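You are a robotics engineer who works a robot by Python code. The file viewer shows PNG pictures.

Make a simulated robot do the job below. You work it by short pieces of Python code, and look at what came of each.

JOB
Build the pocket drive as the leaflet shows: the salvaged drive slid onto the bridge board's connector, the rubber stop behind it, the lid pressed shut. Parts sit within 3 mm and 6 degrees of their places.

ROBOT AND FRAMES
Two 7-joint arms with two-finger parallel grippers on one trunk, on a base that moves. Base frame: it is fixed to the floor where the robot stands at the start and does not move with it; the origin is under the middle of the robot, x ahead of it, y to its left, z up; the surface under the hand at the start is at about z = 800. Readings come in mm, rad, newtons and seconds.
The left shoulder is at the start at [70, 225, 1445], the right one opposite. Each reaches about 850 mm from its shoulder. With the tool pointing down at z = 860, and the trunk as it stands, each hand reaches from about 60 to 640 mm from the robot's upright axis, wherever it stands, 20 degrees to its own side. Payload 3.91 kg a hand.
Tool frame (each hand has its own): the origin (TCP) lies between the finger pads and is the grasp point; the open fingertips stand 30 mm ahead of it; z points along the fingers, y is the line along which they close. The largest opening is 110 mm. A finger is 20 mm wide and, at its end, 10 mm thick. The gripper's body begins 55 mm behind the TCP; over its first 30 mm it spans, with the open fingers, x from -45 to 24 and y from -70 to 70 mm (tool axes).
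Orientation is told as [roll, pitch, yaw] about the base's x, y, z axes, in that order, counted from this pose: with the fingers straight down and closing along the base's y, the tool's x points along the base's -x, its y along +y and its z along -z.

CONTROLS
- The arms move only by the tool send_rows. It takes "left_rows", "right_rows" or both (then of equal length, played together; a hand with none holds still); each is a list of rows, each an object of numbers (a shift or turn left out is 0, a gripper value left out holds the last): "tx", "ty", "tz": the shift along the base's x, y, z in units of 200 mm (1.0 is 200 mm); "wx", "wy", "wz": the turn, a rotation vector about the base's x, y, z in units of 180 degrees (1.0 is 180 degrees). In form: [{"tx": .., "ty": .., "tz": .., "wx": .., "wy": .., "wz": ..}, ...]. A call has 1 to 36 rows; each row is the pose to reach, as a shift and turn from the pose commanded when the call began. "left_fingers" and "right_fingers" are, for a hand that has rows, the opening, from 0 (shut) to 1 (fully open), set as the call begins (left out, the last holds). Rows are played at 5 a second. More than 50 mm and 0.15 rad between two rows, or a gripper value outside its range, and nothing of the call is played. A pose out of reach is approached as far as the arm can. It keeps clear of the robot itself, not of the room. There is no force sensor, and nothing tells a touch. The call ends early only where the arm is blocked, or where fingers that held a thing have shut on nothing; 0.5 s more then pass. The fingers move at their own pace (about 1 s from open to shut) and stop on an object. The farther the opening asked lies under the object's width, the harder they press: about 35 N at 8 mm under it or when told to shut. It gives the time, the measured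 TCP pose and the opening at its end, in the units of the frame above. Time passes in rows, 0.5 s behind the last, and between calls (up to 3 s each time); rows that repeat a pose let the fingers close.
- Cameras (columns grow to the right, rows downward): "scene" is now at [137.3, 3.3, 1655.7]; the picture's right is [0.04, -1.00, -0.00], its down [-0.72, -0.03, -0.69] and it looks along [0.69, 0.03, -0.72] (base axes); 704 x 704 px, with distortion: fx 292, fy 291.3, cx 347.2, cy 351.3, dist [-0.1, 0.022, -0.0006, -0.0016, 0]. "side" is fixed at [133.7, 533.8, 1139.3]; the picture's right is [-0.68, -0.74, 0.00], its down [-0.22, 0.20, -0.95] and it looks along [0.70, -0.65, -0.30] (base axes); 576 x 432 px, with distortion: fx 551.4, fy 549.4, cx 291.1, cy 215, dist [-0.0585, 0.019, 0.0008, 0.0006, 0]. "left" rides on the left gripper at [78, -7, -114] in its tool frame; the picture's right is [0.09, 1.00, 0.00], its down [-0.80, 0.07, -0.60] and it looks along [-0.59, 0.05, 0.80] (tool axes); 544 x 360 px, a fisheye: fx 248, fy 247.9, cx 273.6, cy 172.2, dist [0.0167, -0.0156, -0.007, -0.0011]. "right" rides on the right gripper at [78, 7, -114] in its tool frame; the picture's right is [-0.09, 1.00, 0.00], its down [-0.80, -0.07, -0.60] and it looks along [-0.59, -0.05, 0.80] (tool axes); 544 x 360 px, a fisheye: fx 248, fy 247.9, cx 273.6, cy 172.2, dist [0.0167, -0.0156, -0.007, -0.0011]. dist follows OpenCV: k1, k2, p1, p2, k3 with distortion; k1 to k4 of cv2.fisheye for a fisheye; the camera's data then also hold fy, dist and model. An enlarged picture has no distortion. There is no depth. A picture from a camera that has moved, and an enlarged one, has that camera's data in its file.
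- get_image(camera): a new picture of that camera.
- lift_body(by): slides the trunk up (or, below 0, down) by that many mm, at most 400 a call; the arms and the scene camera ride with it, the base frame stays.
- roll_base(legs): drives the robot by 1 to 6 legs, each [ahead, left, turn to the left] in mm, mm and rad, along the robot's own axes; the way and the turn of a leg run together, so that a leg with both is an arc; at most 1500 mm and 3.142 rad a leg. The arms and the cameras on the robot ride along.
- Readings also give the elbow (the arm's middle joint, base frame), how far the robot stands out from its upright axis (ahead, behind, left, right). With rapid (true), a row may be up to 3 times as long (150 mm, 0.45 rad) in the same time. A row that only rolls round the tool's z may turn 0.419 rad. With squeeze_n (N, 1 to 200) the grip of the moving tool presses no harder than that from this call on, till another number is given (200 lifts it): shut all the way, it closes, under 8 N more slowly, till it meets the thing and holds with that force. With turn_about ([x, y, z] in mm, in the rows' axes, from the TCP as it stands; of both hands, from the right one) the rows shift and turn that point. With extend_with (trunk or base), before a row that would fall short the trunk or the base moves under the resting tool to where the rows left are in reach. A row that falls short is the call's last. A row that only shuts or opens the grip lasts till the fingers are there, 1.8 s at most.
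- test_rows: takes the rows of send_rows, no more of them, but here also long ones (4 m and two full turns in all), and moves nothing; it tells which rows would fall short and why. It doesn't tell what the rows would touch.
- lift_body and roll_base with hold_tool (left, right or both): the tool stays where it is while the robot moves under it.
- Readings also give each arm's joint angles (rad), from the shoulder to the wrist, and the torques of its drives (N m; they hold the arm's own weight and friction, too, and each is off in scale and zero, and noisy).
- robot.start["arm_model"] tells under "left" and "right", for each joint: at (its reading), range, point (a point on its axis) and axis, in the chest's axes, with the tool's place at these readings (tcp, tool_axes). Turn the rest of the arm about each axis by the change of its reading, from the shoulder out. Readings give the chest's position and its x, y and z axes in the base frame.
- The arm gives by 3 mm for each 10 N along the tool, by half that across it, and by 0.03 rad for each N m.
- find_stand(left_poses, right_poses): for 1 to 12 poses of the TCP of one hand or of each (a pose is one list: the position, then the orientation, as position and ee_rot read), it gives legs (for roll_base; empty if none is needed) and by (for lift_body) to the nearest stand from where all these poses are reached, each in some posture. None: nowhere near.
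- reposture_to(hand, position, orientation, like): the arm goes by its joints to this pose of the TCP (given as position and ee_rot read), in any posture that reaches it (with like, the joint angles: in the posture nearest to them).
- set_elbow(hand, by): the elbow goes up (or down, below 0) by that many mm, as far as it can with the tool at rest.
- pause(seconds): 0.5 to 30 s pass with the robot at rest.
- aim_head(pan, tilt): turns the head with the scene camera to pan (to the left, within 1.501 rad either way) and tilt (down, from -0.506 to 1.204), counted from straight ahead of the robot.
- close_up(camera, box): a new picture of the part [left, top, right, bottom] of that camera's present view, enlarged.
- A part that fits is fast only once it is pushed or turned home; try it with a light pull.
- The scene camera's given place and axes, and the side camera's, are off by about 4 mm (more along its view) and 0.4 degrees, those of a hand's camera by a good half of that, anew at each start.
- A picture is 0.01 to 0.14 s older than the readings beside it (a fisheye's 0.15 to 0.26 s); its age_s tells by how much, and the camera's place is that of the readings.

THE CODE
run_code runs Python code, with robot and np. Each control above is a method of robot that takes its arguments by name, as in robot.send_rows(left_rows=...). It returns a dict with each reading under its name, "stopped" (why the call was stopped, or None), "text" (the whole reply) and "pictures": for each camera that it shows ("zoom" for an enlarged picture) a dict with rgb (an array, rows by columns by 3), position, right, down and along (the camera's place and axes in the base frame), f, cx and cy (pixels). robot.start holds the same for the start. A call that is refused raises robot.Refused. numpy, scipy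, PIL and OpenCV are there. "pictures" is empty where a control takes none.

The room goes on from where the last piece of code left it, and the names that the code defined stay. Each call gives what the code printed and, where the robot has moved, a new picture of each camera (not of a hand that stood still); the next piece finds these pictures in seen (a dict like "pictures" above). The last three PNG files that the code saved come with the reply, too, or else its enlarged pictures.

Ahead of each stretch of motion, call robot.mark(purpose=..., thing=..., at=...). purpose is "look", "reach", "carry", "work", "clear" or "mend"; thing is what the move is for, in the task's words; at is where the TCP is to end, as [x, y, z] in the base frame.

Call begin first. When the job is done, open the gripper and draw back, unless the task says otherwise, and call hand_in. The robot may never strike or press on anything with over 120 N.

Request:
begin()

```text
The code runs in /workdir/runs/start0.
t: 0.0
left_position: [483.6, 202.7, 968.1]
left_ee_rot: [0.0, 0.001, -0.001]
left_gripper_width: 110.2
left_joint angles: [0.101, -0.002, -0.07, 1.559, 0.063, -1.656, 0.007]
left_joint torques: [7.24, -0.09, 0.78, 11.45, -0.06, 0.04, 0.09]
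left_elbow: [118.3, 223.1, 1148.0]
right_position: [543.0, -193.4, 1042.8]
right_ee_rot: [0.001, 0.001, 0.001]
right_gripper_width: 110.0
right_joint angles: [0.396, -0.141, 0.218, 1.403, -0.841, -1.857, 0.67]
right_joint torques: [15.44, -0.07, -1.36, 10.24, -0.22, -0.09, -0.12]
right_elbow: [201.4, -185.7, 1180.4]
trunk travel left (down, up): [-940.0, 0.0]
robot x, y, heading: [-1.3, 2.2, 0.001]
stands out: [595.0, 265.0, 280.0, 294.0]
chest position: [4.3, -0.3, 1445.4]
chest axes: [[1.0, 0.0, -0.0038], [0.0, 1.0, -0.0001], [0.0038, 0.0001, 1.0]]
head pan, tilt: [0.038, 0.806]
at 0 s; pictures: scene, right, left, side
```

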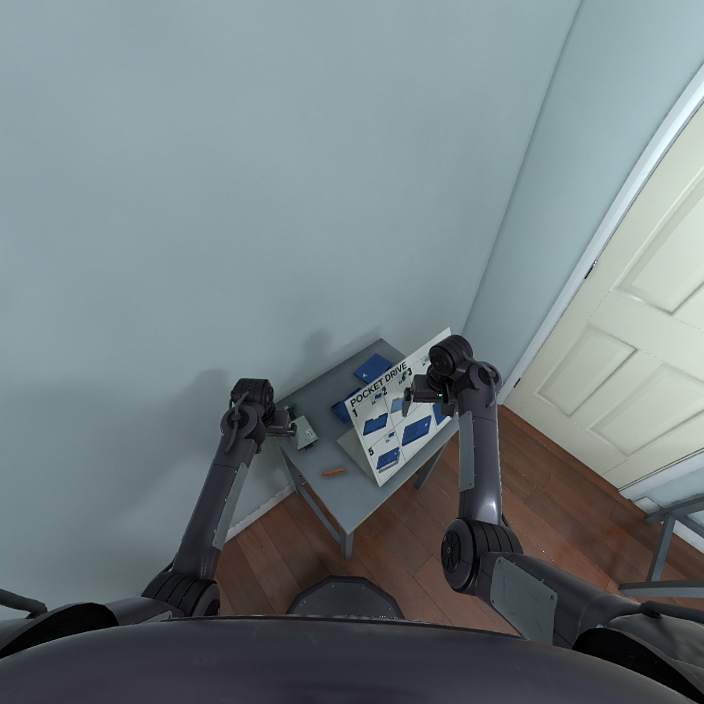

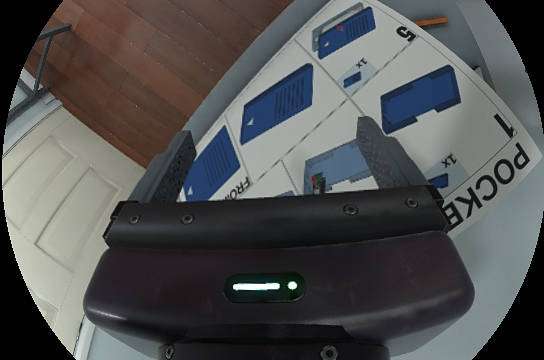

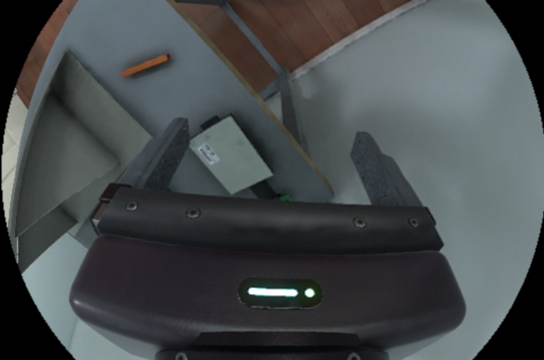

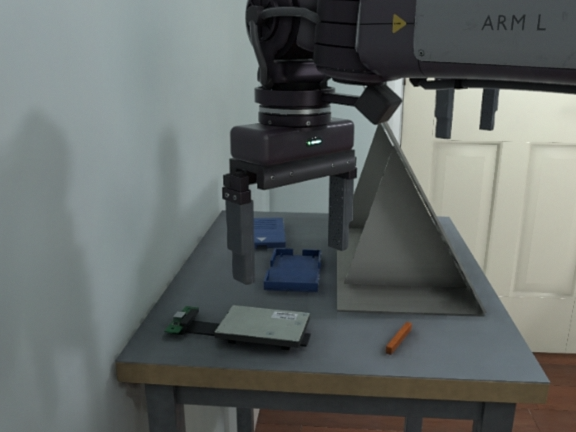

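```python
from PIL import Image
import cv2, json
def save(p,name):
    Image.fromarray(p['rgb']).save(name)
r=robot.close_up(camera='scene',box=[330,320,480,495])
z=r['pictures']['zoom']; print({k:(v if k!='rgb' else v.shape) for k,v in z.items()}); save(z,'a.png')
r=robot.close_up(camera='scene',box=[270,380,380,490]); save(r['pictures']['zoom'],'b.png')
r=robot.close_up(camera='side',box=[150,200,350,370]); save(r['pictures']['zoom'],'c.png')
print(r['text'])
print(robot.start.keys())
print(robot.start['arm_model'])
for k,p in robot.start['pictures'].items(): print(k,{kk:(v if kk!='rgb' else v.shape) for kk,v in p.items()})
```

```text
{'position': array([ 137.3,    3.3, 1655.7]), 'right': array([ 3.890e-02, -9.992e-01, -1.000e-04]), 'down': array([-0.7243, -0.0281, -0.6889]), 'along': array([ 0.6884,  0.0268, -0.7248]), 'f': 1121.6, 'cx': 117.5, 'cy': 123.2, 'age_s': 0.019, 'rgb': (704, 704, 3)}
2.53 times; it has an f, cx and cy of its own
dict_keys(['stopped', 'text', 't', 'left_position', 'left_ee_rot', 'left_gripper_width', 'left_joint angles', 'left_joint torques', 'left_elbow', 'right_position', 'right_ee_rot', 'right_gripper_width', 'right_joint angles', 'right_joint torques', 'right_elbow', 'trunk travel left (down, up)', 'robot x, y, heading', 'stands out', 'chest position', 'chest axes', 'head pan, tilt', 'pictures', 'arm_model'])
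{'left': {'at': [0.10123, -0.00157, -0.06929, 1.55771, 0.06248, -1.65614, 0.00681], 'range': [[-1.15192, 2.96706], [-0.40143, 2.56563], [-2.56563, 2.56563], [0.03491, 2.51327], [-1.46608, 1.46608], [-2.00713, 2.00713], [-3.00197, 3.00197]], 'point': [[64.6, 154.9, 0.5], [64.6, 224.9, 0.5], [74.0, 224.8, -89.0], [115.9, 223.1, -295.8], [400.8, 203.3, -289.6], [475.5, 202.8, -282.7], [475.8, 202.8, -337.7]], 'axis': [[0.0, -1.0, -0.0001], [0.9945, 0.0, 0.1048], [-0.1048, 0.0014, 0.9945], [-0.069, -0.9976, -0.0058], [-0.0918, 0.0005, 0.9958], [-0.0068, -1.0, -0.0001], [-0.0065, 0.0, 1.0]], 'slides': [False, False, False, False, False, False, False], 'tcp': [476.7, 202.8, -472.7], 'tool_axes': [[-1.0, 0.0, -0.0065], [0.0, 1.0, 0.0], [0.0065, 0.0, -1.0]]}, 'right': {'at': [0.39636, -0.14137, 0.21817, 1.40237, -0.84125, -1.85686, 0.66986], 'range': [[-1.15192, 2.96706], [-0.40143, 2.56563], [-2.56563, 2.56563], [0.03491, 2.51327], [-1.46608, 1.46608], [-2.00713, 2.00713], [-3.00197, 3.00197]], 'point': [[64.6, -155.1, 0.4], [64.6, -225.1, 0.4], [99.3, -212.4, -81.6], [198.5, -187.1, -266.1], [477.5, -237.1, -229.8], [533.7, -192.4, -208.3], [534.1, -192.5, -263.3]], 'axis': [[0.0, -1.0, -0.0001], [-0.921, 0.0, -0.3896], [0.3857, 0.141, -0.9118], [-0.1458, -0.9665, -0.2111], [0.2276, 0.1749, -0.9579], [0.6205, -0.7842, 0.0042], [0.0065, -0.0002, -1.0]], 'slides': [False, False, False, False, False, False, False], 'tcp': [535.0, -192.5, -398.3], 'tool_axes': [[-1.0, 0.0004, -0.0065], [0.0004, 1.0, -0.0002], [0.0065, -0.0002, -1.0]]}}
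scene {'position': array([ 137.3,    3.3, 1655.7]), 'right': array([ 3.890e-02, -9.992e-01, -1.000e-04]), 'down': array([-0.7243, -0.0281, -0.6889]), 'along': array([ 0.6884,  0.0268, -0.7248]), 'f': 292.0, 'cx': 347.2, 'cy': 351.3, 'fy': 291.3, 'dist': array([-0.1   ,  0.022 , -0.0006, -0.0016,  0.    ]), 'model': 'radial', 'age_s': 0.019, 'rgb': (704, 704, 3)}
right {'position': array([ 466.6, -184.8, 1154.9]), 'right': array([0.0891, 0.996 , 0.0012]), 'down': array([ 0.8009, -0.0723,  0.5943]), 'along': array([ 0.5921, -0.052 , -0.8042]), 'f': 248.0, 'cx': 273.6, 'cy': 172.2, 'fy': 247.9, 'dist': array([ 0.0167, -0.0156, -0.007 , -0.0011]), 'model': 'fisheye', 'age_s': 0.255, 'rgb': (360, 544, 3)}
left {'position': array([ 405.3,  195.9, 1081.5]), 'right': array([-8.92e-02,  9.96e-01,  2.00e-04]), 'down': array([0.802 , 0.0717, 0.5931]), 'along': array([ 0.5907,  0.0531, -0.8052]), 'f': 248.0, 'cx': 273.6, 'cy': 172.2, 'fy': 247.9, 'dist': array([ 0.0167, -0.0156, -0.007 , -0.0011]), 'model': 'fisheye', 'age_s': 0.224, 'rgb': (360, 544, 3)}
side {'position': array([ 133.7,  533.8, 1139.3]), 'right': array([-0.6765, -0.7364,  0.    ]), 'down': array([-0.2209,  0.2029, -0.9539]), 'along': array([ 0.7025, -0.6453, -0.3   ]), 'f': 551.4, 'cx': 291.1, 'cy': 215.0, 'fy': 549.4, 'dist': array([-0.0585,  0.019 ,  0.0008,  0.0006,  0.    ]), 'model': 'radial', 'age_s': 0.118, 'rgb': (432, 576, 3)}
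at 0 s; pictures: a.png, b.png, c.png
```

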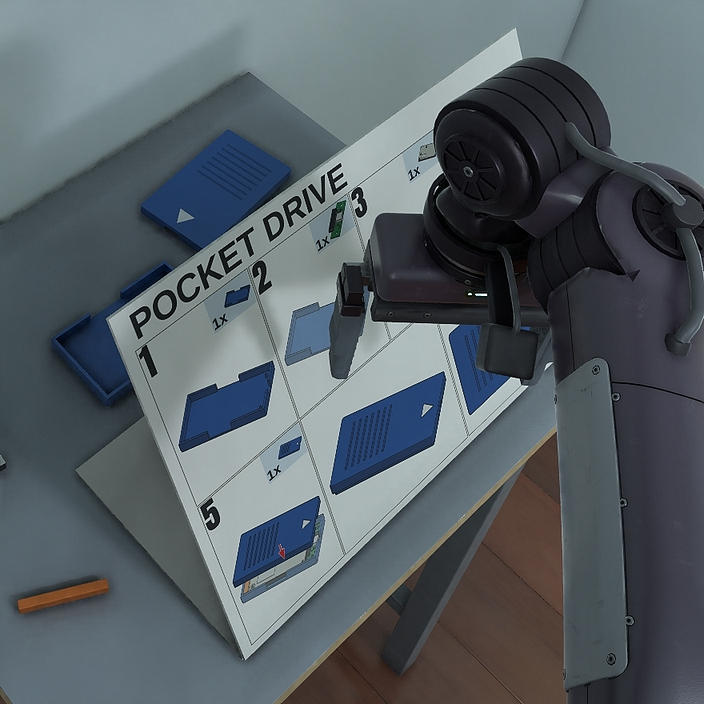

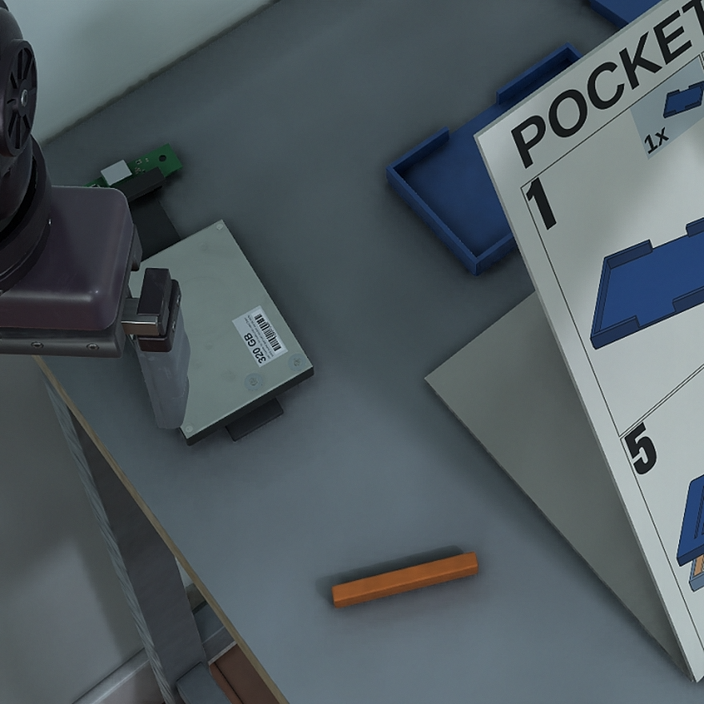

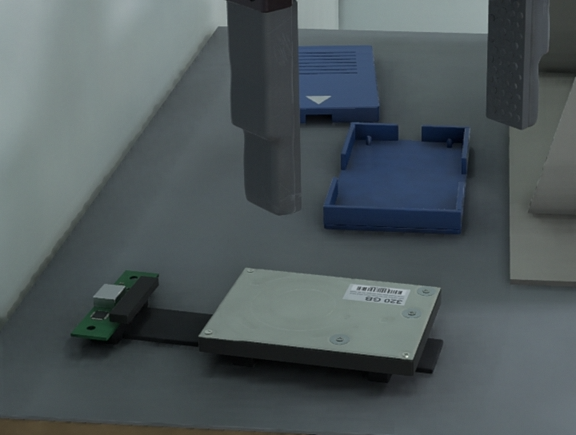

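```python
r=robot.close_up(camera='right',box=[270,0,420,100]); save(r['pictures']['zoom'],'a.png')
r=robot.close_up(camera='right',box=[270,120,400,210]); save(r['pictures']['zoom'],'b.png')
r=robot.close_up(camera='scene',box=[365,430,415,480]); save(r['pictures']['zoom'],'c.png')
```

```text
at 0 s; pictures: a.png, b.png, c.png
```

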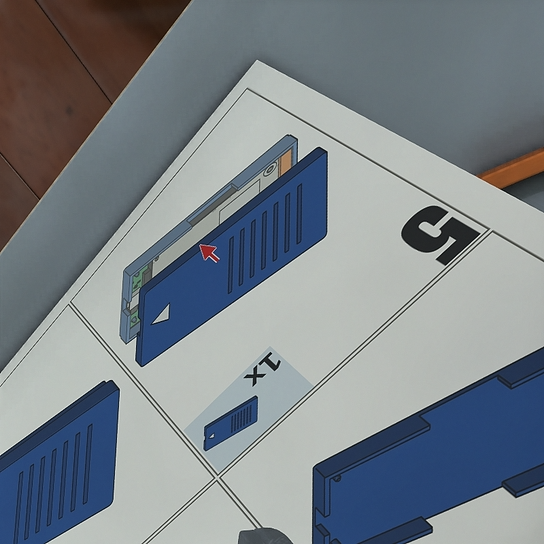

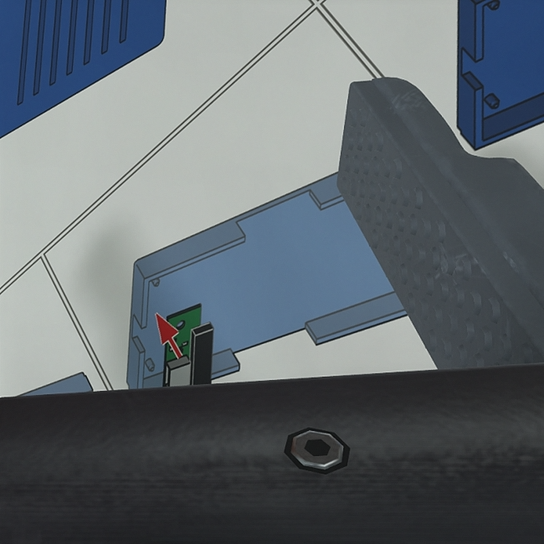

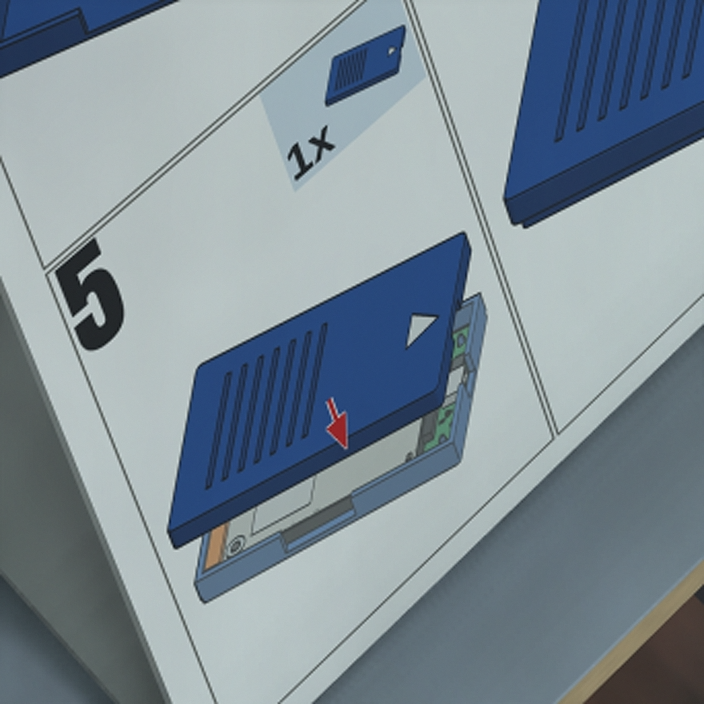

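```python
def cu(cam,box,name=None):
    r=robot.close_up(camera=cam,box=box); z=r['pictures']['zoom']
    if name: save(z,name)
    return z
def Rm(p): return np.array([p['right'],p['down'],p['along']],float)
def ray(p,uv):
    uv=np.array(uv,float)
    fx=p['f']; fy=p.get('fy',fx)
    K=np.array([[fx,0,p['cx']],[0,fy,p['cy']],[0,0,1]])
    if p.get('model')=='fisheye':
        x=cv2.fisheye.undistortPoints(uv.reshape(1,1,2),K,np.array(p['dist'],float)).ravel()
    elif p.get('model')=='radial':
        x=cv2.undistortPointsIter(uv.reshape(1,1,2),K,np.array(p['dist'],float),None,None,(3,100,1e-9)).ravel()
    else:
        x=np.array([(uv[0]-p['cx'])/fx,(uv[1]-p['cy'])/fy])
    d=Rm(p).T@np.array([x[0],x[1],1.0]); return np.array(p['position'],float),d/np.linalg.norm(d)
def onz(p,uv,z):
    o,d=ray(p,uv); return o+d*(z-o[2])/d[2]
def proj(p,P):
    P=np.atleast_2d(np.array(P,float)); c=(P-np.array(p['position']))@Rm(p).T
    fx=p['f']; fy=p.get('fy',fx)
    K=np.array([[fx,0,p['cx']],[0,fy,p['cy']],[0,0,1]])
    if p.get('model')=='fisheye':
        return cv2.fisheye.projectPoints(c.reshape(-1,1,3),np.zeros(3),np.zeros(3),K,np.array(p['dist'],float))[0].reshape(-1,2)
    if p.get('model')=='radial':
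        return cv2.projectPoints(c,np.zeros(3),np.zeros(3),K,np.array(p['dist'],float))[0].reshape(-1,2)
    return np.c_[fx*c[:,0]/c[:,2]+p['cx'],fy*c[:,1]/c[:,2]+p['cy']]
def tri(*obs):
    A=np.zeros((3,3));b=np.zeros(3);rs=[]
    for p,uv in obs:
        o,d=ray(p,uv);M=np.eye(3)-np.outer(d,d);A+=M;b+=M@o;rs.append((o,M))
    X=np.linalg.solve(A,b); return X,[round(float(np.linalg.norm(M@(X-o))),2) for o,M in rs]
np.set_printoptions(precision=2,suppress=True)
Z={}
Z['s_board']=cu('side',[150,285,246,357],'a.png')
Z['s_shell']=cu('side',[245,232,341,304],'b.png')
Z['s_drive']=cu('side',[210,290,318,371],'c.png')
```

```text
at 0 s; pictures: a.png, b.png, c.png
```

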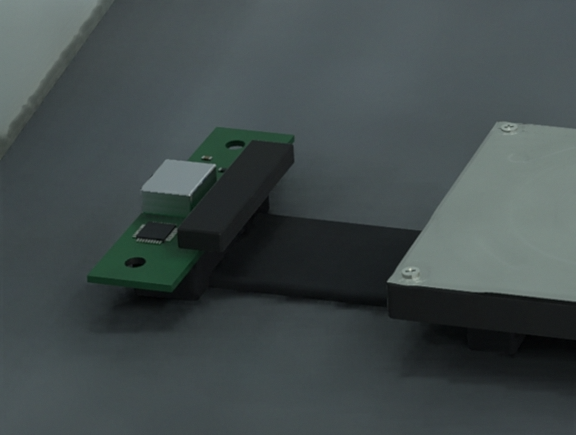

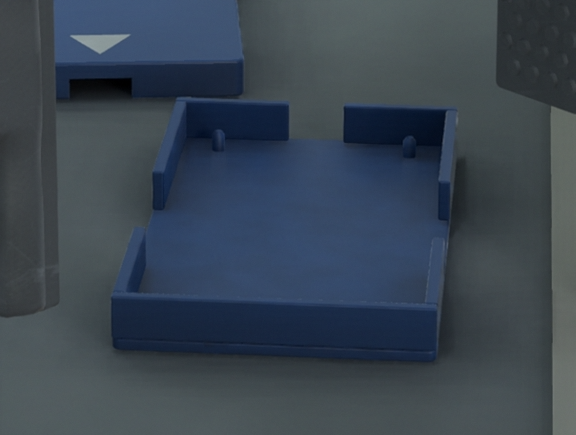

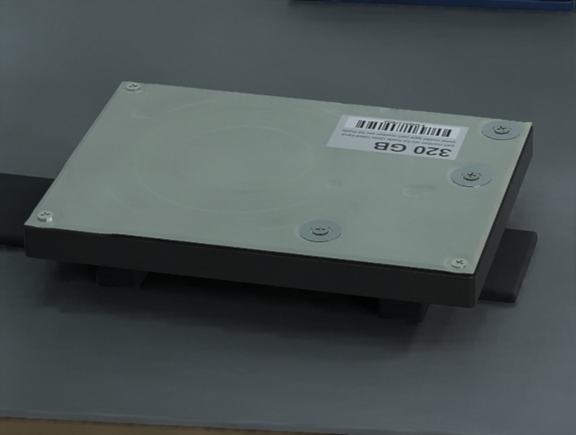

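```python
Z['h_left']=cu('scene',[260,385,377,502],'a.png')
Z['h_lid']=cu('scene',[315,330,432,447],'b.png')
Z['l_drive']=cu('left',[180,100,300,210],'c.png')
```

```text
at 0 s; pictures: a.png, b.png, c.png
```

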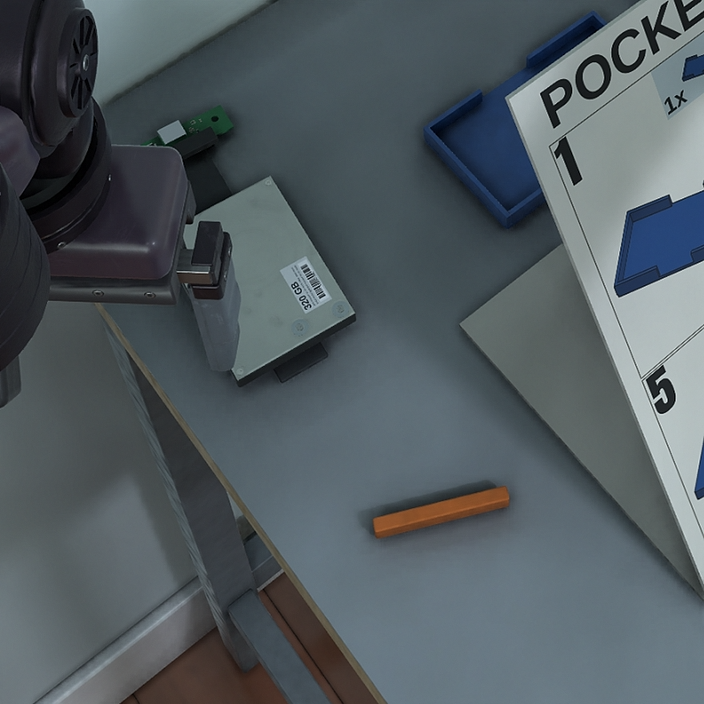

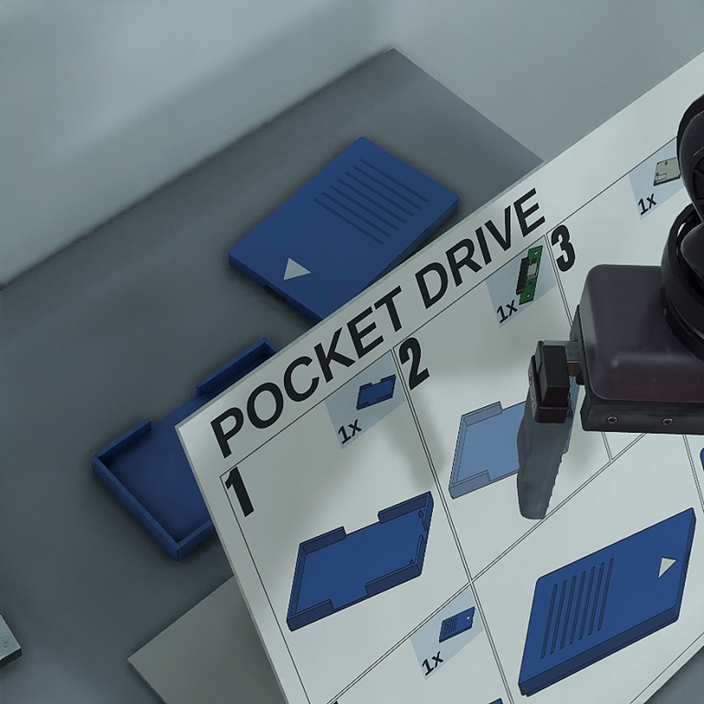

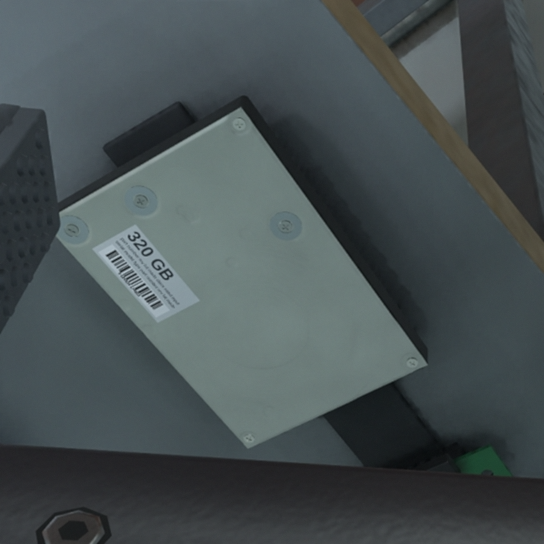

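```python
sd,ld,hl,hd,ss,sb=Z['s_drive'],Z['l_drive'],Z['h_left'],Z['h_lid'],Z['s_shell'],Z['s_board']
for n,a,b,c in [('A',(133,87),(249,438),(268,183)),('B',(501,130),(73,230),(341,309)),('C',(471,175),(141,201),(300,328)),('D',(458,263),(239,126),(240,372)),('E',(320,230),(286,226),None),('F',(45,216),(412,363),None),
  ('cA',(122,81),(247,448),(270,176)),('cD',(473,276),(241,107),(238,380)),('cF',(25,225),(427,364),None)]:
    print(n,'side+left',tri((sd,a),(ld,b)), 'side+head',tri((sd,a),(hl,c)) if c else None,'left+head',tri((ld,b),(hl,c)) if c else None)
print('shell')
print(tri((ss,(113,294)),(hl,(424,127))),tri((ss,(437,308)),(hl,(505,217))),tri((ss,(177,98)),(hl,(595,11))))
print('board',tri((sb,(216,127)),(hl,(220,106))),tri((sb,(294,135)),(hl,(234,125))),tri((sb,(235,144)),(hl,(215,118))))
Z['s_lid']=cu('side',[220,195,316,267],'a.png')
Z['s_stop']=cu('side',[350,300,446,372],'b.png')
Z['l_stop']=cu('left',[100,30,190,100],'c.png')
```

```text
A side+left (array([643.2 , 158.69, 817.85]), [3.52, 3.52]) side+head (array([630.61, 167.72, 825.78]), [3.56, 3.56]) left+head (array([615.22, 161.48, 845.24]), [0.39, 0.39])
B side+left (array([566.3 , 110.43, 820.07]), [3.55, 3.55]) side+head (array([557.64, 118.25, 824.89]), [4.39, 4.39]) left+head (array([549.09, 114.74, 838.57]), [2.42, 2.42])
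C side+left (array([555.07, 130.49, 820.34]), [3.57, 3.57]) side+head (array([545.74, 138.63, 825.74]), [4.51, 4.51]) left+head (array([536.26, 134.22, 842.4 ]), [2.79, 2.79])
D side+left (array([530.04, 158.04, 819.9 ]), [3.4, 3.4]) side+head (array([520.2 , 166.45, 826.01]), [4.45, 4.45]) left+head (array([510.42, 160.42, 846.81]), [3.7, 3.7])
E side+left (array([559.97, 170.75, 819.64]), [3.54, 3.54]) side+head None left+head None
F side+left (array([606.7 , 210.25, 818.2 ]), [3.35, 3.35]) side+head None left+head None
cA side+left (array([648.57, 157.88, 817.06]), [3.63, 3.63]) side+head (array([635.37, 167.33, 825.41]), [3.58, 3.58]) left+head (array([619.55, 160.91, 845.12]), [0.56, 0.56])
cD side+left (array([524.81, 158.6 , 819.33]), [3.4, 3.4]) side+head (array([515.86, 166.74, 825.2 ]), [4.06, 4.06]) left+head (array([506.53, 160.87, 845.37]), [3.4, 3.4])
cF side+left (array([607.28, 215.08, 817.53]), [3.44, 3.44]) side+head None left+head None
shell
(array([675.18,  83.45, 819.59]), [3.94, 3.94]) (array([618.66,  33.42, 819.53]), [4.13, 4.13]) (array([765.49, -15.25, 816.88]), [4.63, 4.63])
board (array([684.87, 204.86, 818.54]), [3.35, 3.35]) (array([671.98, 194.28, 818.13]), [2.88, 2.88]) (array([676.1 , 206.15, 818.54]), [2.94, 2.94])
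at 0 s; pictures: a.png, b.png, c.png
```

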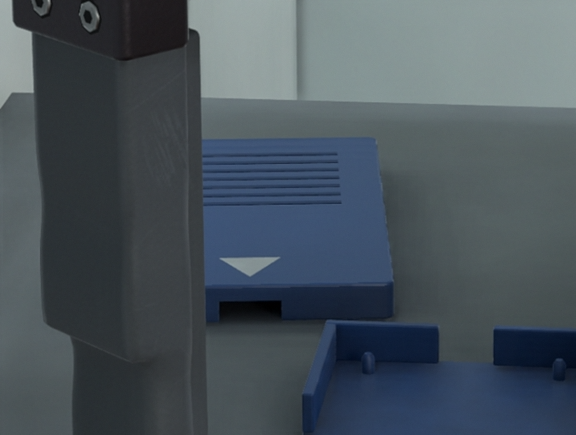

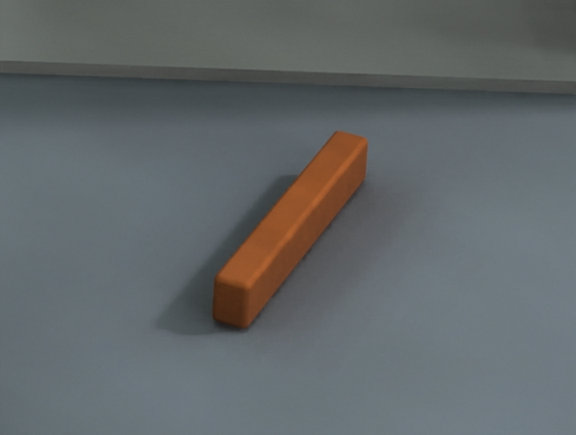

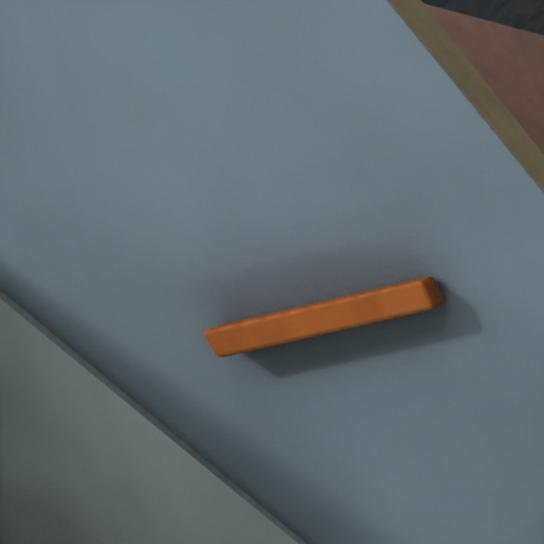

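```python
S0=robot.start['pictures']
sc,si=S0['scene'],S0['side']
Z['h_near']=cu('scene',[270,470,430,630],'a.png')
Z['s_stand']=cu('side',[300,100,576,330],'b.png')
Z['s_tab']=cu('side',[90,330,226,432],'c.png')
print('table corners',tri((sc,(347,534)),(si,(549,382))),tri((hd,(391,47)),(si,(222,211))),onz(si,(116,362),803),onz(si,(450,218),803))
print('stand top near',tri((hd,(176,427)),(si,(397,150))),'far',tri((sc,(449,327)),(si,(381,122))))
print('stand base',tri((hl,(459,323)),(si,(337,308))),tri((sc,(380,487)),(si,(484,314))))
print('lid',[onz(hd,q,815) for q in [(229,251),(361,136),(459,196),(325,318)]])
print('stop',[onz(hl,q,812) for q in [(374,524),(508,492)]])
for z in (0,200,300,400): print(z,onz(sc,(345,577),z),onz(sc,(347,558),z))
```

```text
table corners (array([300.95,  11.09, 805.78]), [7.95, 7.95]) (array([1035.91, -102.85,  802.05]), [2.74, 2.74]) [652.31 320.1  803.  ] [ 690.79 -410.98  803.  ]
stand top near (array([ 533.98,   18.22, 1028.31]), [18.77, 18.77]) far (array([ 835.7 , -316.78, 1008.46]), [31.79, 31.79])
stand base (array([560.13,  55.95, 810.49]), [5.2, 5.2]) (array([424.49, -77.06, 805.57]), [7.06, 7.06])
lid [array([828.76,   7.17, 815.  ]), array([931.84, -78.95, 815.  ]), array([ 880.69, -141.04,  815.  ]), array([778.26, -52.64, 815.  ])]
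stop [array([446.88,  88.55, 812.  ]), array([465.12,  23.15, 812.  ])]
0 [254.74  16.76   0.  ] [333.96  10.76   0.  ]
200 [240.56  15.13 200.  ] [310.21   9.86 200.  ]
300 [233.46  14.32 300.  ] [298.33   9.41 300.  ]
400 [226.37  13.51 400.  ] [286.45   8.96 400.  ]
at 0 s; pictures: a.png, b.png, c.png
```

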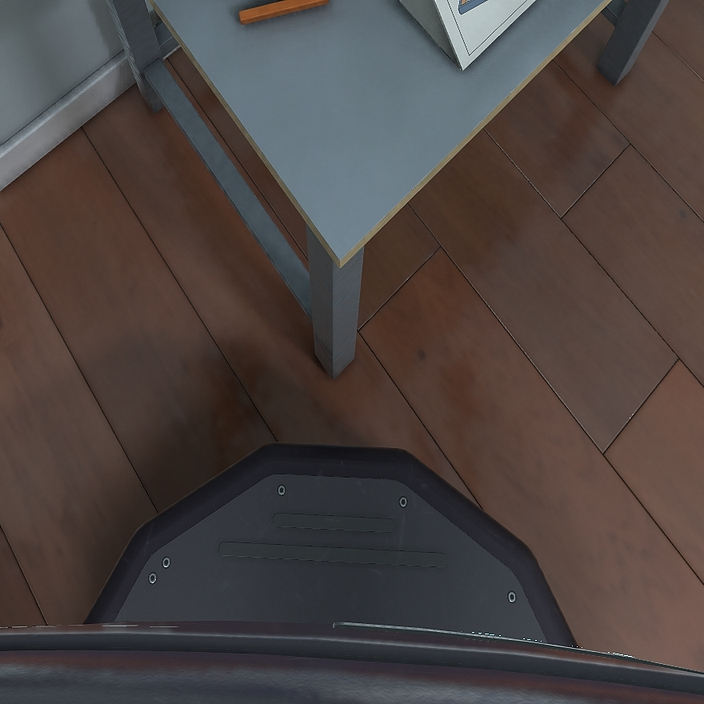

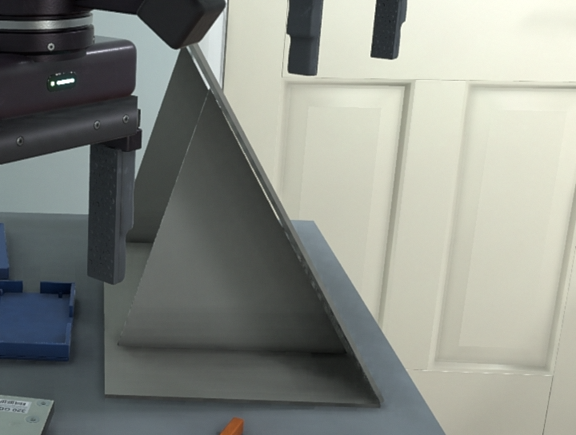

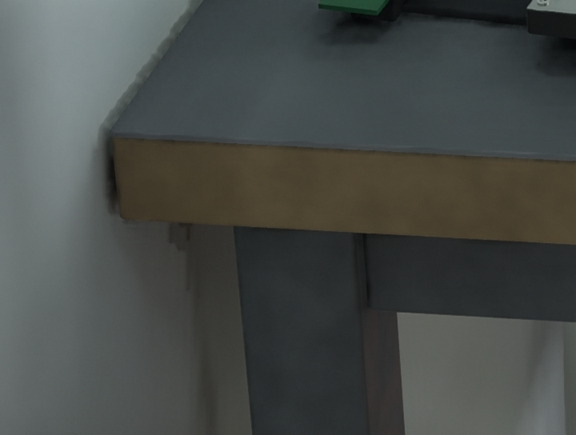

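```python
from scipy.spatial.transform import Rotation as Rot
from scipy.optimize import least_squares
A0=np.radians(-47.8)
U=np.array([np.cos(A0),np.sin(A0),0]);V=np.array([-np.sin(A0),np.cos(A0),0]);W=np.array([0,0,1.])
def uv(P): P=np.array(P,float); return np.array([P@U,P@V,P[2]])
def xy(u,v,z): return u*U+v*V+z*W
print('stand base',uv([560,56,806]),uv([424,-77,805]))
o,d=ray(hd,(176,427)); 
for u0 in (330,338,345):
    t=(u0-o@U)/(d@U); print(uv(o+t*d))
zt=(o+(338-o@U)/(d@U)*d)[2]
print('far top',uv(onz(sc,(449,327),zt)))
st=Z['s_stand']
print('gusset foot',uv(onz(st,(118,346),806)),uv(onz(st,(345,353),806)),'2nd',uv(onz(st,(130,243),806)))
o,d=ray(st,(208,92)); t=(395-o@U)/(d@U); print('gusset top',uv(o+t*d))
Z['s_hand']=cu('side',[200,0,420,300],'a.png')
p=Z['s_hand']; im=p['rgb'].copy()
R0=np.diag([-1.,1,-1])
def Rtool(rpy): return Rot.from_euler('xyz',rpy).as_matrix()@R0
T=np.array(robot.start['left_position']);Rl=Rtool(robot.start['left_ee_rot'])
pts=[(sx*10,sy*y,30) for sx in(-1,1) for sy in (-1,1) for y in (55,65)]+[(x,y,z) for x in(-45,24) for y in(-70,70) for z in(-55,-85)]+[(78,-7,-114),(0,0,-190),(100,-7,-114),(120,-7,-130),(78,-7,-150)]
for q in proj(p,[T+Rl@np.array(a) for a in pts]): cv2.circle(im,(int(q[0]),int(q[1])),2,(255,0,0),-1)
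Image.fromarray(im).resize((1152,870)).save('a.png')
Z['l_fing']=cu('left',[120,90,220,200],'b.png')
Z['s_fing']=cu('side',[190,160,310,295],'c.png')
```

```text
stand base [334.68 452.47 806.  ] [341.85 262.38 805.  ]
[ 330.    400.66 1082.23]
[ 338.    410.55 1063.13]
[ 345.    419.19 1046.42]
far top [ 759.15  412.99 1063.13]
gusset foot [426.23 447.55 806.  ] [429.24 274.68 806.  ] 2nd [675.65 435.36 806.  ]
gusset top [ 395.    392.33 1011.76]
at 0 s; pictures: a.png, b.png, c.png
```

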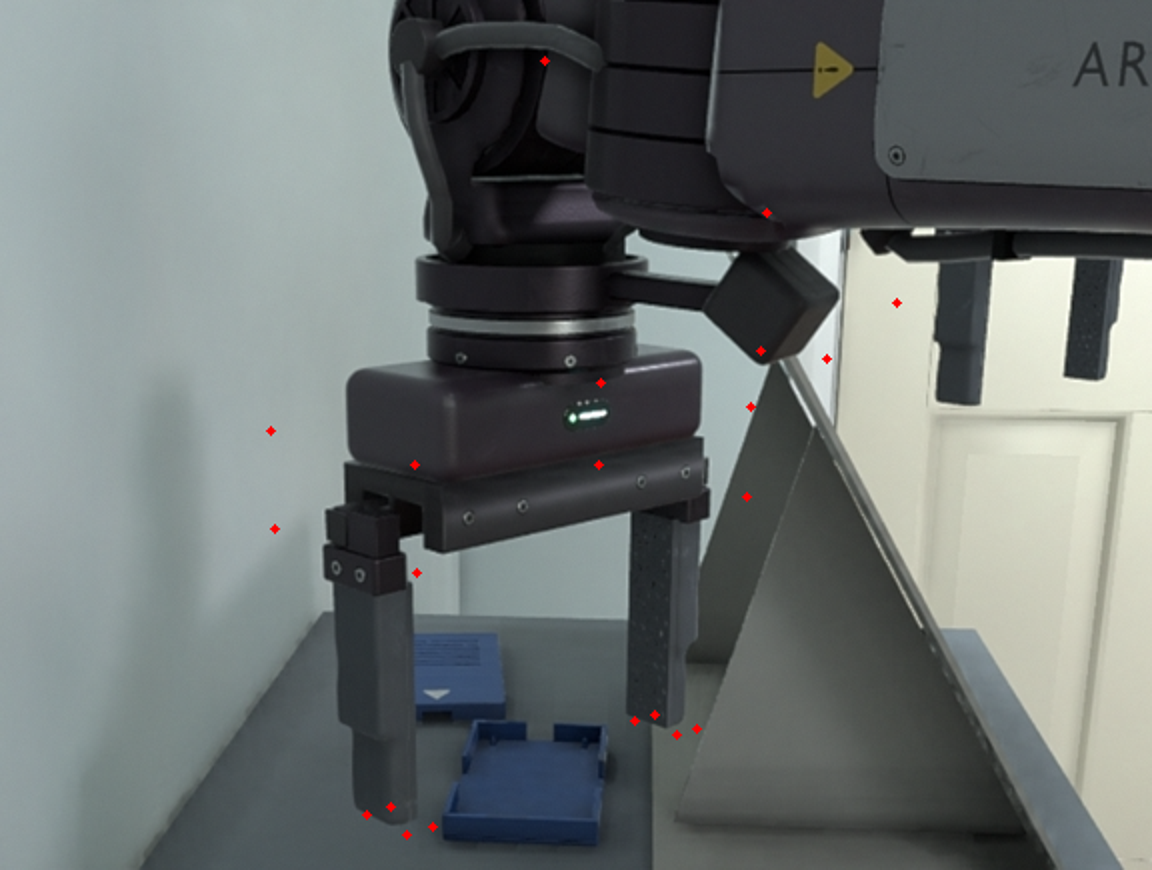

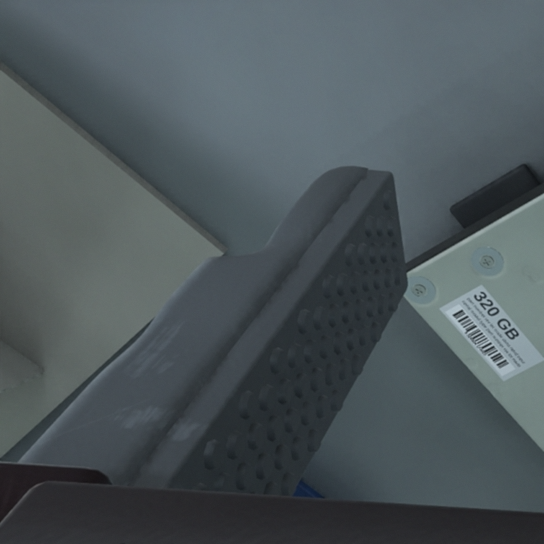

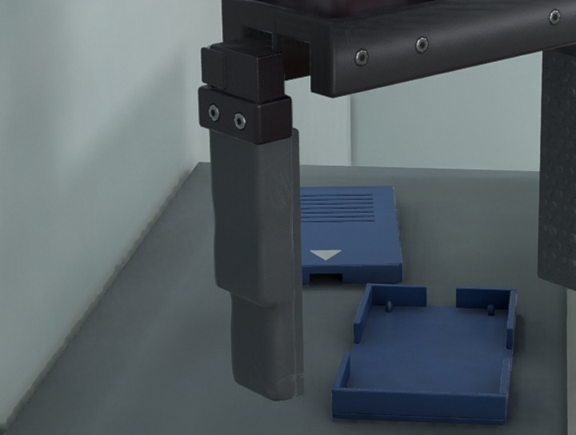

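```python
AM=robot.start['arm_model']
def fk(h,q):
    m=AM[h]; R=np.eye(3); t=np.zeros(3); pts=[]
    for i in range(7):
        p=np.array(m['point'][i]); a=np.array(m['axis'][i]); a=a/np.linalg.norm(a)
        pts.append(R@p+t)
        Ri=Rot.from_rotvec(a*(q[i]-m['at'][i])).as_matrix()
        t=t+R@(p-Ri@p); R=R@Ri
    return R@np.array(m['tcp'])+t, R@np.array(m['tool_axes']).T, np.array(pts)
def Rz(a): return Rot.from_euler('z',a).as_matrix()
def ik(h,P,Rt,stand,q0=None):
    # stand: x,y,heading,chest z
    Rb=Rz(stand[2]); c=np.array([stand[0],stand[1],stand[3]-3])+Rb@np.array([6.5,0,0])
    Pl=Rb.T@(P-c); Rl=Rb.T@Rt
    rg=np.array(AM[h]['range']); q0=np.array(AM[h]['at']) if q0 is None else np.array(q0)
    def f(q):
        p,R,_=fk(h,q); return np.r_[p-Pl,300*Rot.from_matrix(R@Rl.T).as_rotvec(),1.0*(q-q0)]
    s=least_squares(f,np.clip(q0,rg[:,0]+.04,rg[:,1]-.04),bounds=(rg[:,0]+.03,rg[:,1]-.03))
    pts=fk(h,s.x)[2]@Rb.T+c
    return s.x,np.linalg.norm(s.fun[:6]),pts
def Rdown(yawdeg,pitchdeg=0): return Rtool([0,np.radians(pitchdeg),np.radians(yawdeg)])
YU=-47.8
poses=[('left','start',xy(175,495,968),Rdown(0)),('left','board',xy(271,632,845),Rdown(YU+90)),('left','shellB',xy(505,518,840),Rdown(YU)),
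('left','drive',xy(275,550,840),Rdown(YU+90,12)),('left','shellD',xy(455,518,835),Rdown(YU,12)),('left','stop',xy(265,375,836),Rdown(15)),('left','shellS',xy(398,518,836),Rdown(YU)),('left','lid',xy(623,589,836),Rdown(-40)),
('right','hold',xy(384,518,828),Rdown(YU,-60))]
for (uc,vc,hdg,cz) in [(-90,340,YU-10,1300),(-90,350,YU-18,1320),(-80,300,YU-10,1280)]:
    b=xy(uc,vc,0); stand=(b[0],b[1],np.radians(hdg),cz); print('STAND',uc,vc,hdg,cz)
    for h,n,P,R in poses:
        q,e,pts=ik(h,P,R,stand); print(' ',n,q,'err %.1f'%e,'elbow',uv(pts[3]).round(),'sh',uv(pts[1]).round())
```

```text
STAND -90 340 -57.8 1300
  start [-0.11  0.87 -0.91  2.48  1.32 -1.98  0.84] err 29.9 elbow [  48.  767. 1093.] sh [  19.  549. 1298.]
  board [-0.38  0.01  0.23  2.05  0.69 -1.72  0.85] err 0.0 elbow [ -70.  573. 1011.] sh [  19.  549. 1298.]
  shellB [ 0.36  0.04  0.09  1.27  0.08 -1.64  0.  ] err 0.0 elbow [ 145.  541. 1025.] sh [  19.  549. 1298.]
  drive [-0.32 -0.17  0.2   2.04  0.7  -1.74  0.8 ] err 0.0 elbow [ -63.  516. 1010.] sh [  19.  549. 1298.]
  shellD [ 0.32  0.04  0.08  1.3   0.09 -1.84 -0.01] err 0.0 elbow [ 135.  541. 1020.] sh [  19.  549. 1298.]
  stop [-0.13  0.22 -0.67  1.92  0.7  -1.72  1.27] err 0.0 elbow [   8.  606. 1002.] sh [  19.  549. 1298.]
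  shellS [-0.    0.01  0.06  1.7   0.1  -1.71  0.01] err 0.0 elbow [ 40. 551. 998.] sh [  19.  549. 1298.]
  lid [ 1.06  0.21  0.12  0.13  0.   -1.2   0.07] err 1.9 elbow [ 292.  567. 1173.] sh [  19.  549. 1298.]
  hold [ 0.71 -0.37 -2.02  0.86  0.47 -1.13  1.44] err 12.0 elbow [ 132.  200. 1086.] sh [ -59.  106. 1297.]
STAND -90 350 -65.8 1320
  start [-0.25  0.9  -0.83  2.48  1.44 -1.95  0.83] err 29.6 elbow [  84.  768. 1123.] sh [  47.  542. 1318.]
  board [-0.42 -0.14  0.41  2.05  0.74 -1.63  0.71] err 0.0 elbow [ -61.  541. 1037.] sh [  47.  542. 1318.]
  shellB [ 0.25  0.07  0.24  1.35  0.09 -1.62 -0.02] err 0.0 elbow [ 145.  536. 1033.] sh [  47.  542. 1318.]
  drive [-0.34 -0.31  0.39  2.04  0.74 -1.67  0.67] err 0.0 elbow [ -53.  486. 1040.] sh [  47.  542. 1318.]
  shellD [ 0.22  0.06  0.23  1.37  0.11 -1.81 -0.03] err 0.0 elbow [ 135.  538. 1030.] sh [  47.  542. 1318.]
  stop [-0.23  0.21 -0.56  1.93  0.81 -1.64  1.2 ] err 0.0 elbow [  16.  608. 1026.] sh [  47.  542. 1318.]
  shellS [-0.1  -0.01  0.21  1.75  0.12 -1.65 -0.02] err 0.0 elbow [  39.  546. 1017.] sh [  47.  542. 1318.]
  lid [ 0.77  0.28  0.28  0.54  0.02 -1.35  0.03] err 0.0 elbow [ 278.  560. 1125.] sh [  47.  542. 1318.]
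  hold [ 0.58 -0.37 -1.96  0.84  0.59 -0.92  1.19] err 36.2 elbow [  84.  189. 1086.] sh [ -92.  114. 1317.]
STAND -80 300 -57.8 1280
  start [-0.32  0.88 -0.66  2.48  1.44 -1.98  0.58] err 56.0 elbow [  22.  738. 1083.] sh [  29.  509. 1278.]
  board [-0.37 -0.02  0.39  2.09  0.62 -1.78  0.76] err 0.0 elbow [-59. 528. 991.] sh [  29.  509. 1278.]
  shellB [ 0.32  0.07  0.17  1.38  0.06 -1.71 -0.07] err 0.0 elbow [ 146.  512. 1000.] sh [  29.  509. 1278.]
  drive [-0.32 -0.17  0.33  2.1   0.65 -1.83  0.75] err 0.0 elbow [-53. 479. 990.] sh [  29.  509. 1278.]
  shellD [ 0.28  0.07  0.15  1.4   0.08 -1.9  -0.07] err 0.0 elbow [135. 515. 996.] sh [  29.  509. 1278.]
  stop [-0.24  0.28 -0.55  2.07  0.62 -1.75  1.27] err 0.0 elbow [ -9. 589. 990.] sh [  29.  509. 1278.]
  shellS [-0.03  0.01  0.17  1.79  0.08 -1.76 -0.08] err 0.0 elbow [ 41. 514. 977.] sh [  29.  509. 1278.]
  lid [ 0.88  0.24  0.2   0.49  0.01 -1.4  -0.01] err 0.0 elbow [ 275.  542. 1108.] sh [  29.  509. 1278.]
  hold [ 0.73 -0.37 -1.98  0.96  0.46 -1.17  1.41] err 35.0 elbow [ 148.  159. 1070.] sh [ -49.   66. 1277.]
at 0 s; pictures: none, as the robot has not moved
```

```python
poses=[('left','board',xy(271,632,845),Rdown(YU+90)),('left','shellB',xy(500,518,840),Rdown(YU)),('left','shellBup',xy(500,518,880),Rdown(YU)),
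('left','drive',xy(275,550,840),Rdown(YU+90,0)),('left','shellD',xy(452,518,835),Rdown(YU,0)),('left','shellDup',xy(452,518,870),Rdown(YU,0)),('left','stop',xy(265,375,836),Rdown(15)),('left','shellS',xy(398,518,836),Rdown(YU)),('left','shellSup',xy(398,518,866),Rdown(YU)),('left','lid',xy(623,589,836),Rdown(-40)),
('right','hold',xy(380,518,828),Rdown(YU,-65))]
for (uc,vc,hdg,cz) in [(-65,365,YU-4,1350),(-65,365,YU-4,1260),(-65,370,YU-10,1340)]:
    b=xy(uc,vc,0); stand=(b[0],b[1],np.radians(hdg),cz); print('STAND',uc,vc,hdg,cz)
    for h,n,P,R in poses:
        q,e,pts=ik(h,P,R,stand,None if h=='left' else [0.2,-0.2,-0.8,1.0,0.6,0,0.8]); print(' ',n,q,'err %.1f'%e,'elbow',uv(pts[3]).round(),'sh',uv(pts[1]).round())
def rpy(R): return Rot.from_matrix(R@R0).as_euler('xyz')
lp=[list(map(float,np.r_[P,rpy(R)])) for h,n,P,R in poses if h=='left']; rp=[list(map(float,np.r_[P,rpy(R)])) for h,n,P,R in poses if h=='right']
print(robot.find_stand(left_poses=lp)['text'])
print(robot.find_stand(left_poses=lp,right_poses=rp)['text'])
hn=Z['h_near']
print('leg foot',[uv(onz(hn,q,0)) for q in [(333,378),(314,354),(354,360),(152,112),(140,92)]])
for z in (100,200,300): print(z,[np.hypot(*onz(hn,q,z)[:2]).round() for q in [(275,444),(407,449),(528,545),(141,526)]])
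```

```text
STAND -65 365 -51.8 1350
  board [-0.37 -0.03  0.05  1.92  0.8  -1.55  0.78] err 0.0 elbow [ -66.  581. 1060.] sh [  22.  584. 1348.]
  shellB [ 0.36 -0.03 -0.07  1.14  0.09 -1.5   0.06] err 0.0 elbow [ 145.  564. 1074.] sh [  22.  584. 1348.]
  shellBup [ 0.35 -0.03 -0.08  1.26  0.09 -1.62  0.06] err 0.0 elbow [ 143.  567. 1073.] sh [  22.  584. 1348.]
  drive [-0.33  0.07 -0.27  1.88  0.94 -1.54  0.97] err 0.0 elbow [ -55.  604. 1057.] sh [  22.  584. 1348.]
  shellD [ 0.19 -0.02 -0.1   1.35  0.1  -1.54  0.07] err 0.0 elbow [  97.  571. 1057.] sh [  22.  584. 1348.]
  shellDup [ 0.18 -0.01 -0.1   1.45  0.1  -1.64  0.07] err 0.0 elbow [  96.  573. 1056.] sh [  22.  584. 1348.]
  stop [-0.09  0.08 -0.82  1.68  0.91 -1.57  1.08] err 0.0 elbow [  11.  595. 1047.] sh [  22.  584. 1348.]
  shellS [ 0.01 -0.   -0.13  1.56  0.11 -1.57  0.08] err 0.0 elbow [  44.  580. 1048.] sh [  22.  584. 1348.]
  shellSup [ 0.    0.01 -0.13  1.64  0.11 -1.65  0.09] err 0.0 elbow [  44.  583. 1048.] sh [  22.  584. 1348.]
  lid [ 1.    0.07  0.04  0.12 -0.   -1.1   0.13] err 18.1 elbow [ 286.  586. 1205.] sh [  22.  584. 1348.]
  hold [ 0.51 -0.37 -2.09  0.61  0.82 -1.02  1.3 ] err 0.1 elbow [ 124.  251. 1105.] sh [ -10.  135. 1347.]
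STAND -65 365 -51.8 1260
  board [-0.41  0.14  0.02  2.19  0.6  -1.82  1.1 ] err 0.0 elbow [-74. 634. 977.] sh [  22.  584. 1258.]
  shellB [ 0.36 -0.02 -0.09  1.39  0.09 -1.75  0.07] err 0.0 elbow [146. 569. 984.] sh [  22.  584. 1258.]
  shellBup [ 0.39 -0.01 -0.09  1.47  0.09 -1.86  0.08] err 0.0 elbow [153. 570. 987.] sh [  22.  584. 1258.]
  drive [-0.34  0.27 -0.3   2.17  0.64 -1.81  1.39] err 0.0 elbow [-50. 664. 976.] sh [  22.  584. 1258.]
  shellD [ 0.2  -0.   -0.11  1.58  0.1  -1.79  0.09] err 0.0 elbow [101. 576. 968.] sh [  22.  584. 1258.]
  shellDup [ 0.22  0.   -0.12  1.65  0.09 -1.88  0.09] err 0.0 elbow [108. 577. 970.] sh [  22.  584. 1258.]
  stop [-0.01  0.22 -0.86  1.97  0.56 -1.84  1.49] err 0.0 elbow [ 37. 634. 961.] sh [  22.  584. 1258.]
  shellS [ 0.03  0.02 -0.14  1.79  0.1  -1.82  0.11] err 0.0 elbow [ 51. 586. 958.] sh [  22.  584. 1258.]
  shellSup [ 0.05  0.02 -0.14  1.85  0.1  -1.9   0.12] err 0.0 elbow [ 58. 586. 959.] sh [  22.  584. 1258.]
  lid [ 0.88  0.05  0.05  0.57  0.05 -1.46  0.08] err 0.0 elbow [ 267.  584. 1084.] sh [  22.  584. 1258.]
  hold [ 0.06 -0.37 -1.19  1.03  1.11 -0.3   0.13] err 0.0 elbow [ 25. 260. 986.] sh [ -10.  135. 1257.]
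STAND -65 370 -57.8 1340
  board [-0.44 -0.08  0.16  2.01  0.79 -1.56  0.77] err 0.0 elbow [ -66.  577. 1058.] sh [  44.  579. 1338.]
  shellB [ 0.27  0.01  0.03  1.28  0.1  -1.56  0.05] err 0.0 elbow [ 144.  564. 1054.] sh [  44.  579. 1338.]
  shellBup [ 0.27  0.01  0.01  1.4   0.11 -1.67  0.05] err 0.0 elbow [ 143.  567. 1054.] sh [  44.  579. 1338.]
  drive [-0.42  0.06 -0.18  1.97  0.94 -1.55  1.  ] err 0.0 elbow [ -54.  612. 1055.] sh [  44.  579. 1338.]
  shellD [ 0.11  0.    0.    1.47  0.11 -1.58  0.06] err 0.0 elbow [  96.  571. 1041.] sh [  44.  579. 1338.]
  shellDup [ 0.11  0.01 -0.01  1.57  0.12 -1.68  0.06] err 0.0 elbow [  97.  573. 1041.] sh [  44.  579. 1338.]
  stop [-0.13  0.15 -0.78  1.78  0.89 -1.6   1.17] err 0.0 elbow [  27.  614. 1039.] sh [  44.  579. 1338.]
  shellS [-0.07  0.01 -0.03  1.67  0.13 -1.6   0.07] err 0.0 elbow [  44.  580. 1037.] sh [  44.  579. 1338.]
  shellSup [-0.07  0.02 -0.03  1.75  0.13 -1.68  0.08] err 0.0 elbow [  45.  583. 1037.] sh [  44.  579. 1338.]
  lid [ 0.88  0.15  0.13  0.34  0.02 -1.23  0.1 ] err 0.1 elbow [ 290.  582. 1165.] sh [  44.  579. 1338.]
  hold [ 0.6  -0.37 -2.19  0.74  0.71 -1.08  1.4 ] err 7.8 elbow [ 130.  233. 1105.] sh [ -34.  136. 1337.]
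legs: [[300.0, -300.0, 0.0]]
by: -200.0
legs: [[225.0, 300.0, 0.0], [0.0, 0.0, -1.047]]
by: -500.0
leg foot [array([204.88, 249.46,   0.  ]), array([202.16, 282.36,   0.  ]), array([235.68, 246.54,   0.  ]), array([201.98, 638.72,   0.  ]), array([203.46, 671.44,   0.  ])]
100 [np.float64(262.0), np.float64(261.0), np.float64(264.0), np.float64(277.0)]
200 [np.float64(254.0), np.float64(253.0), np.float64(253.0), np.float64(265.0)]
300 [np.float64(245.0), np.float64(245.0), np.float64(242.0), np.float64(253.0)]
at 0 s; pictures: scene, side
```

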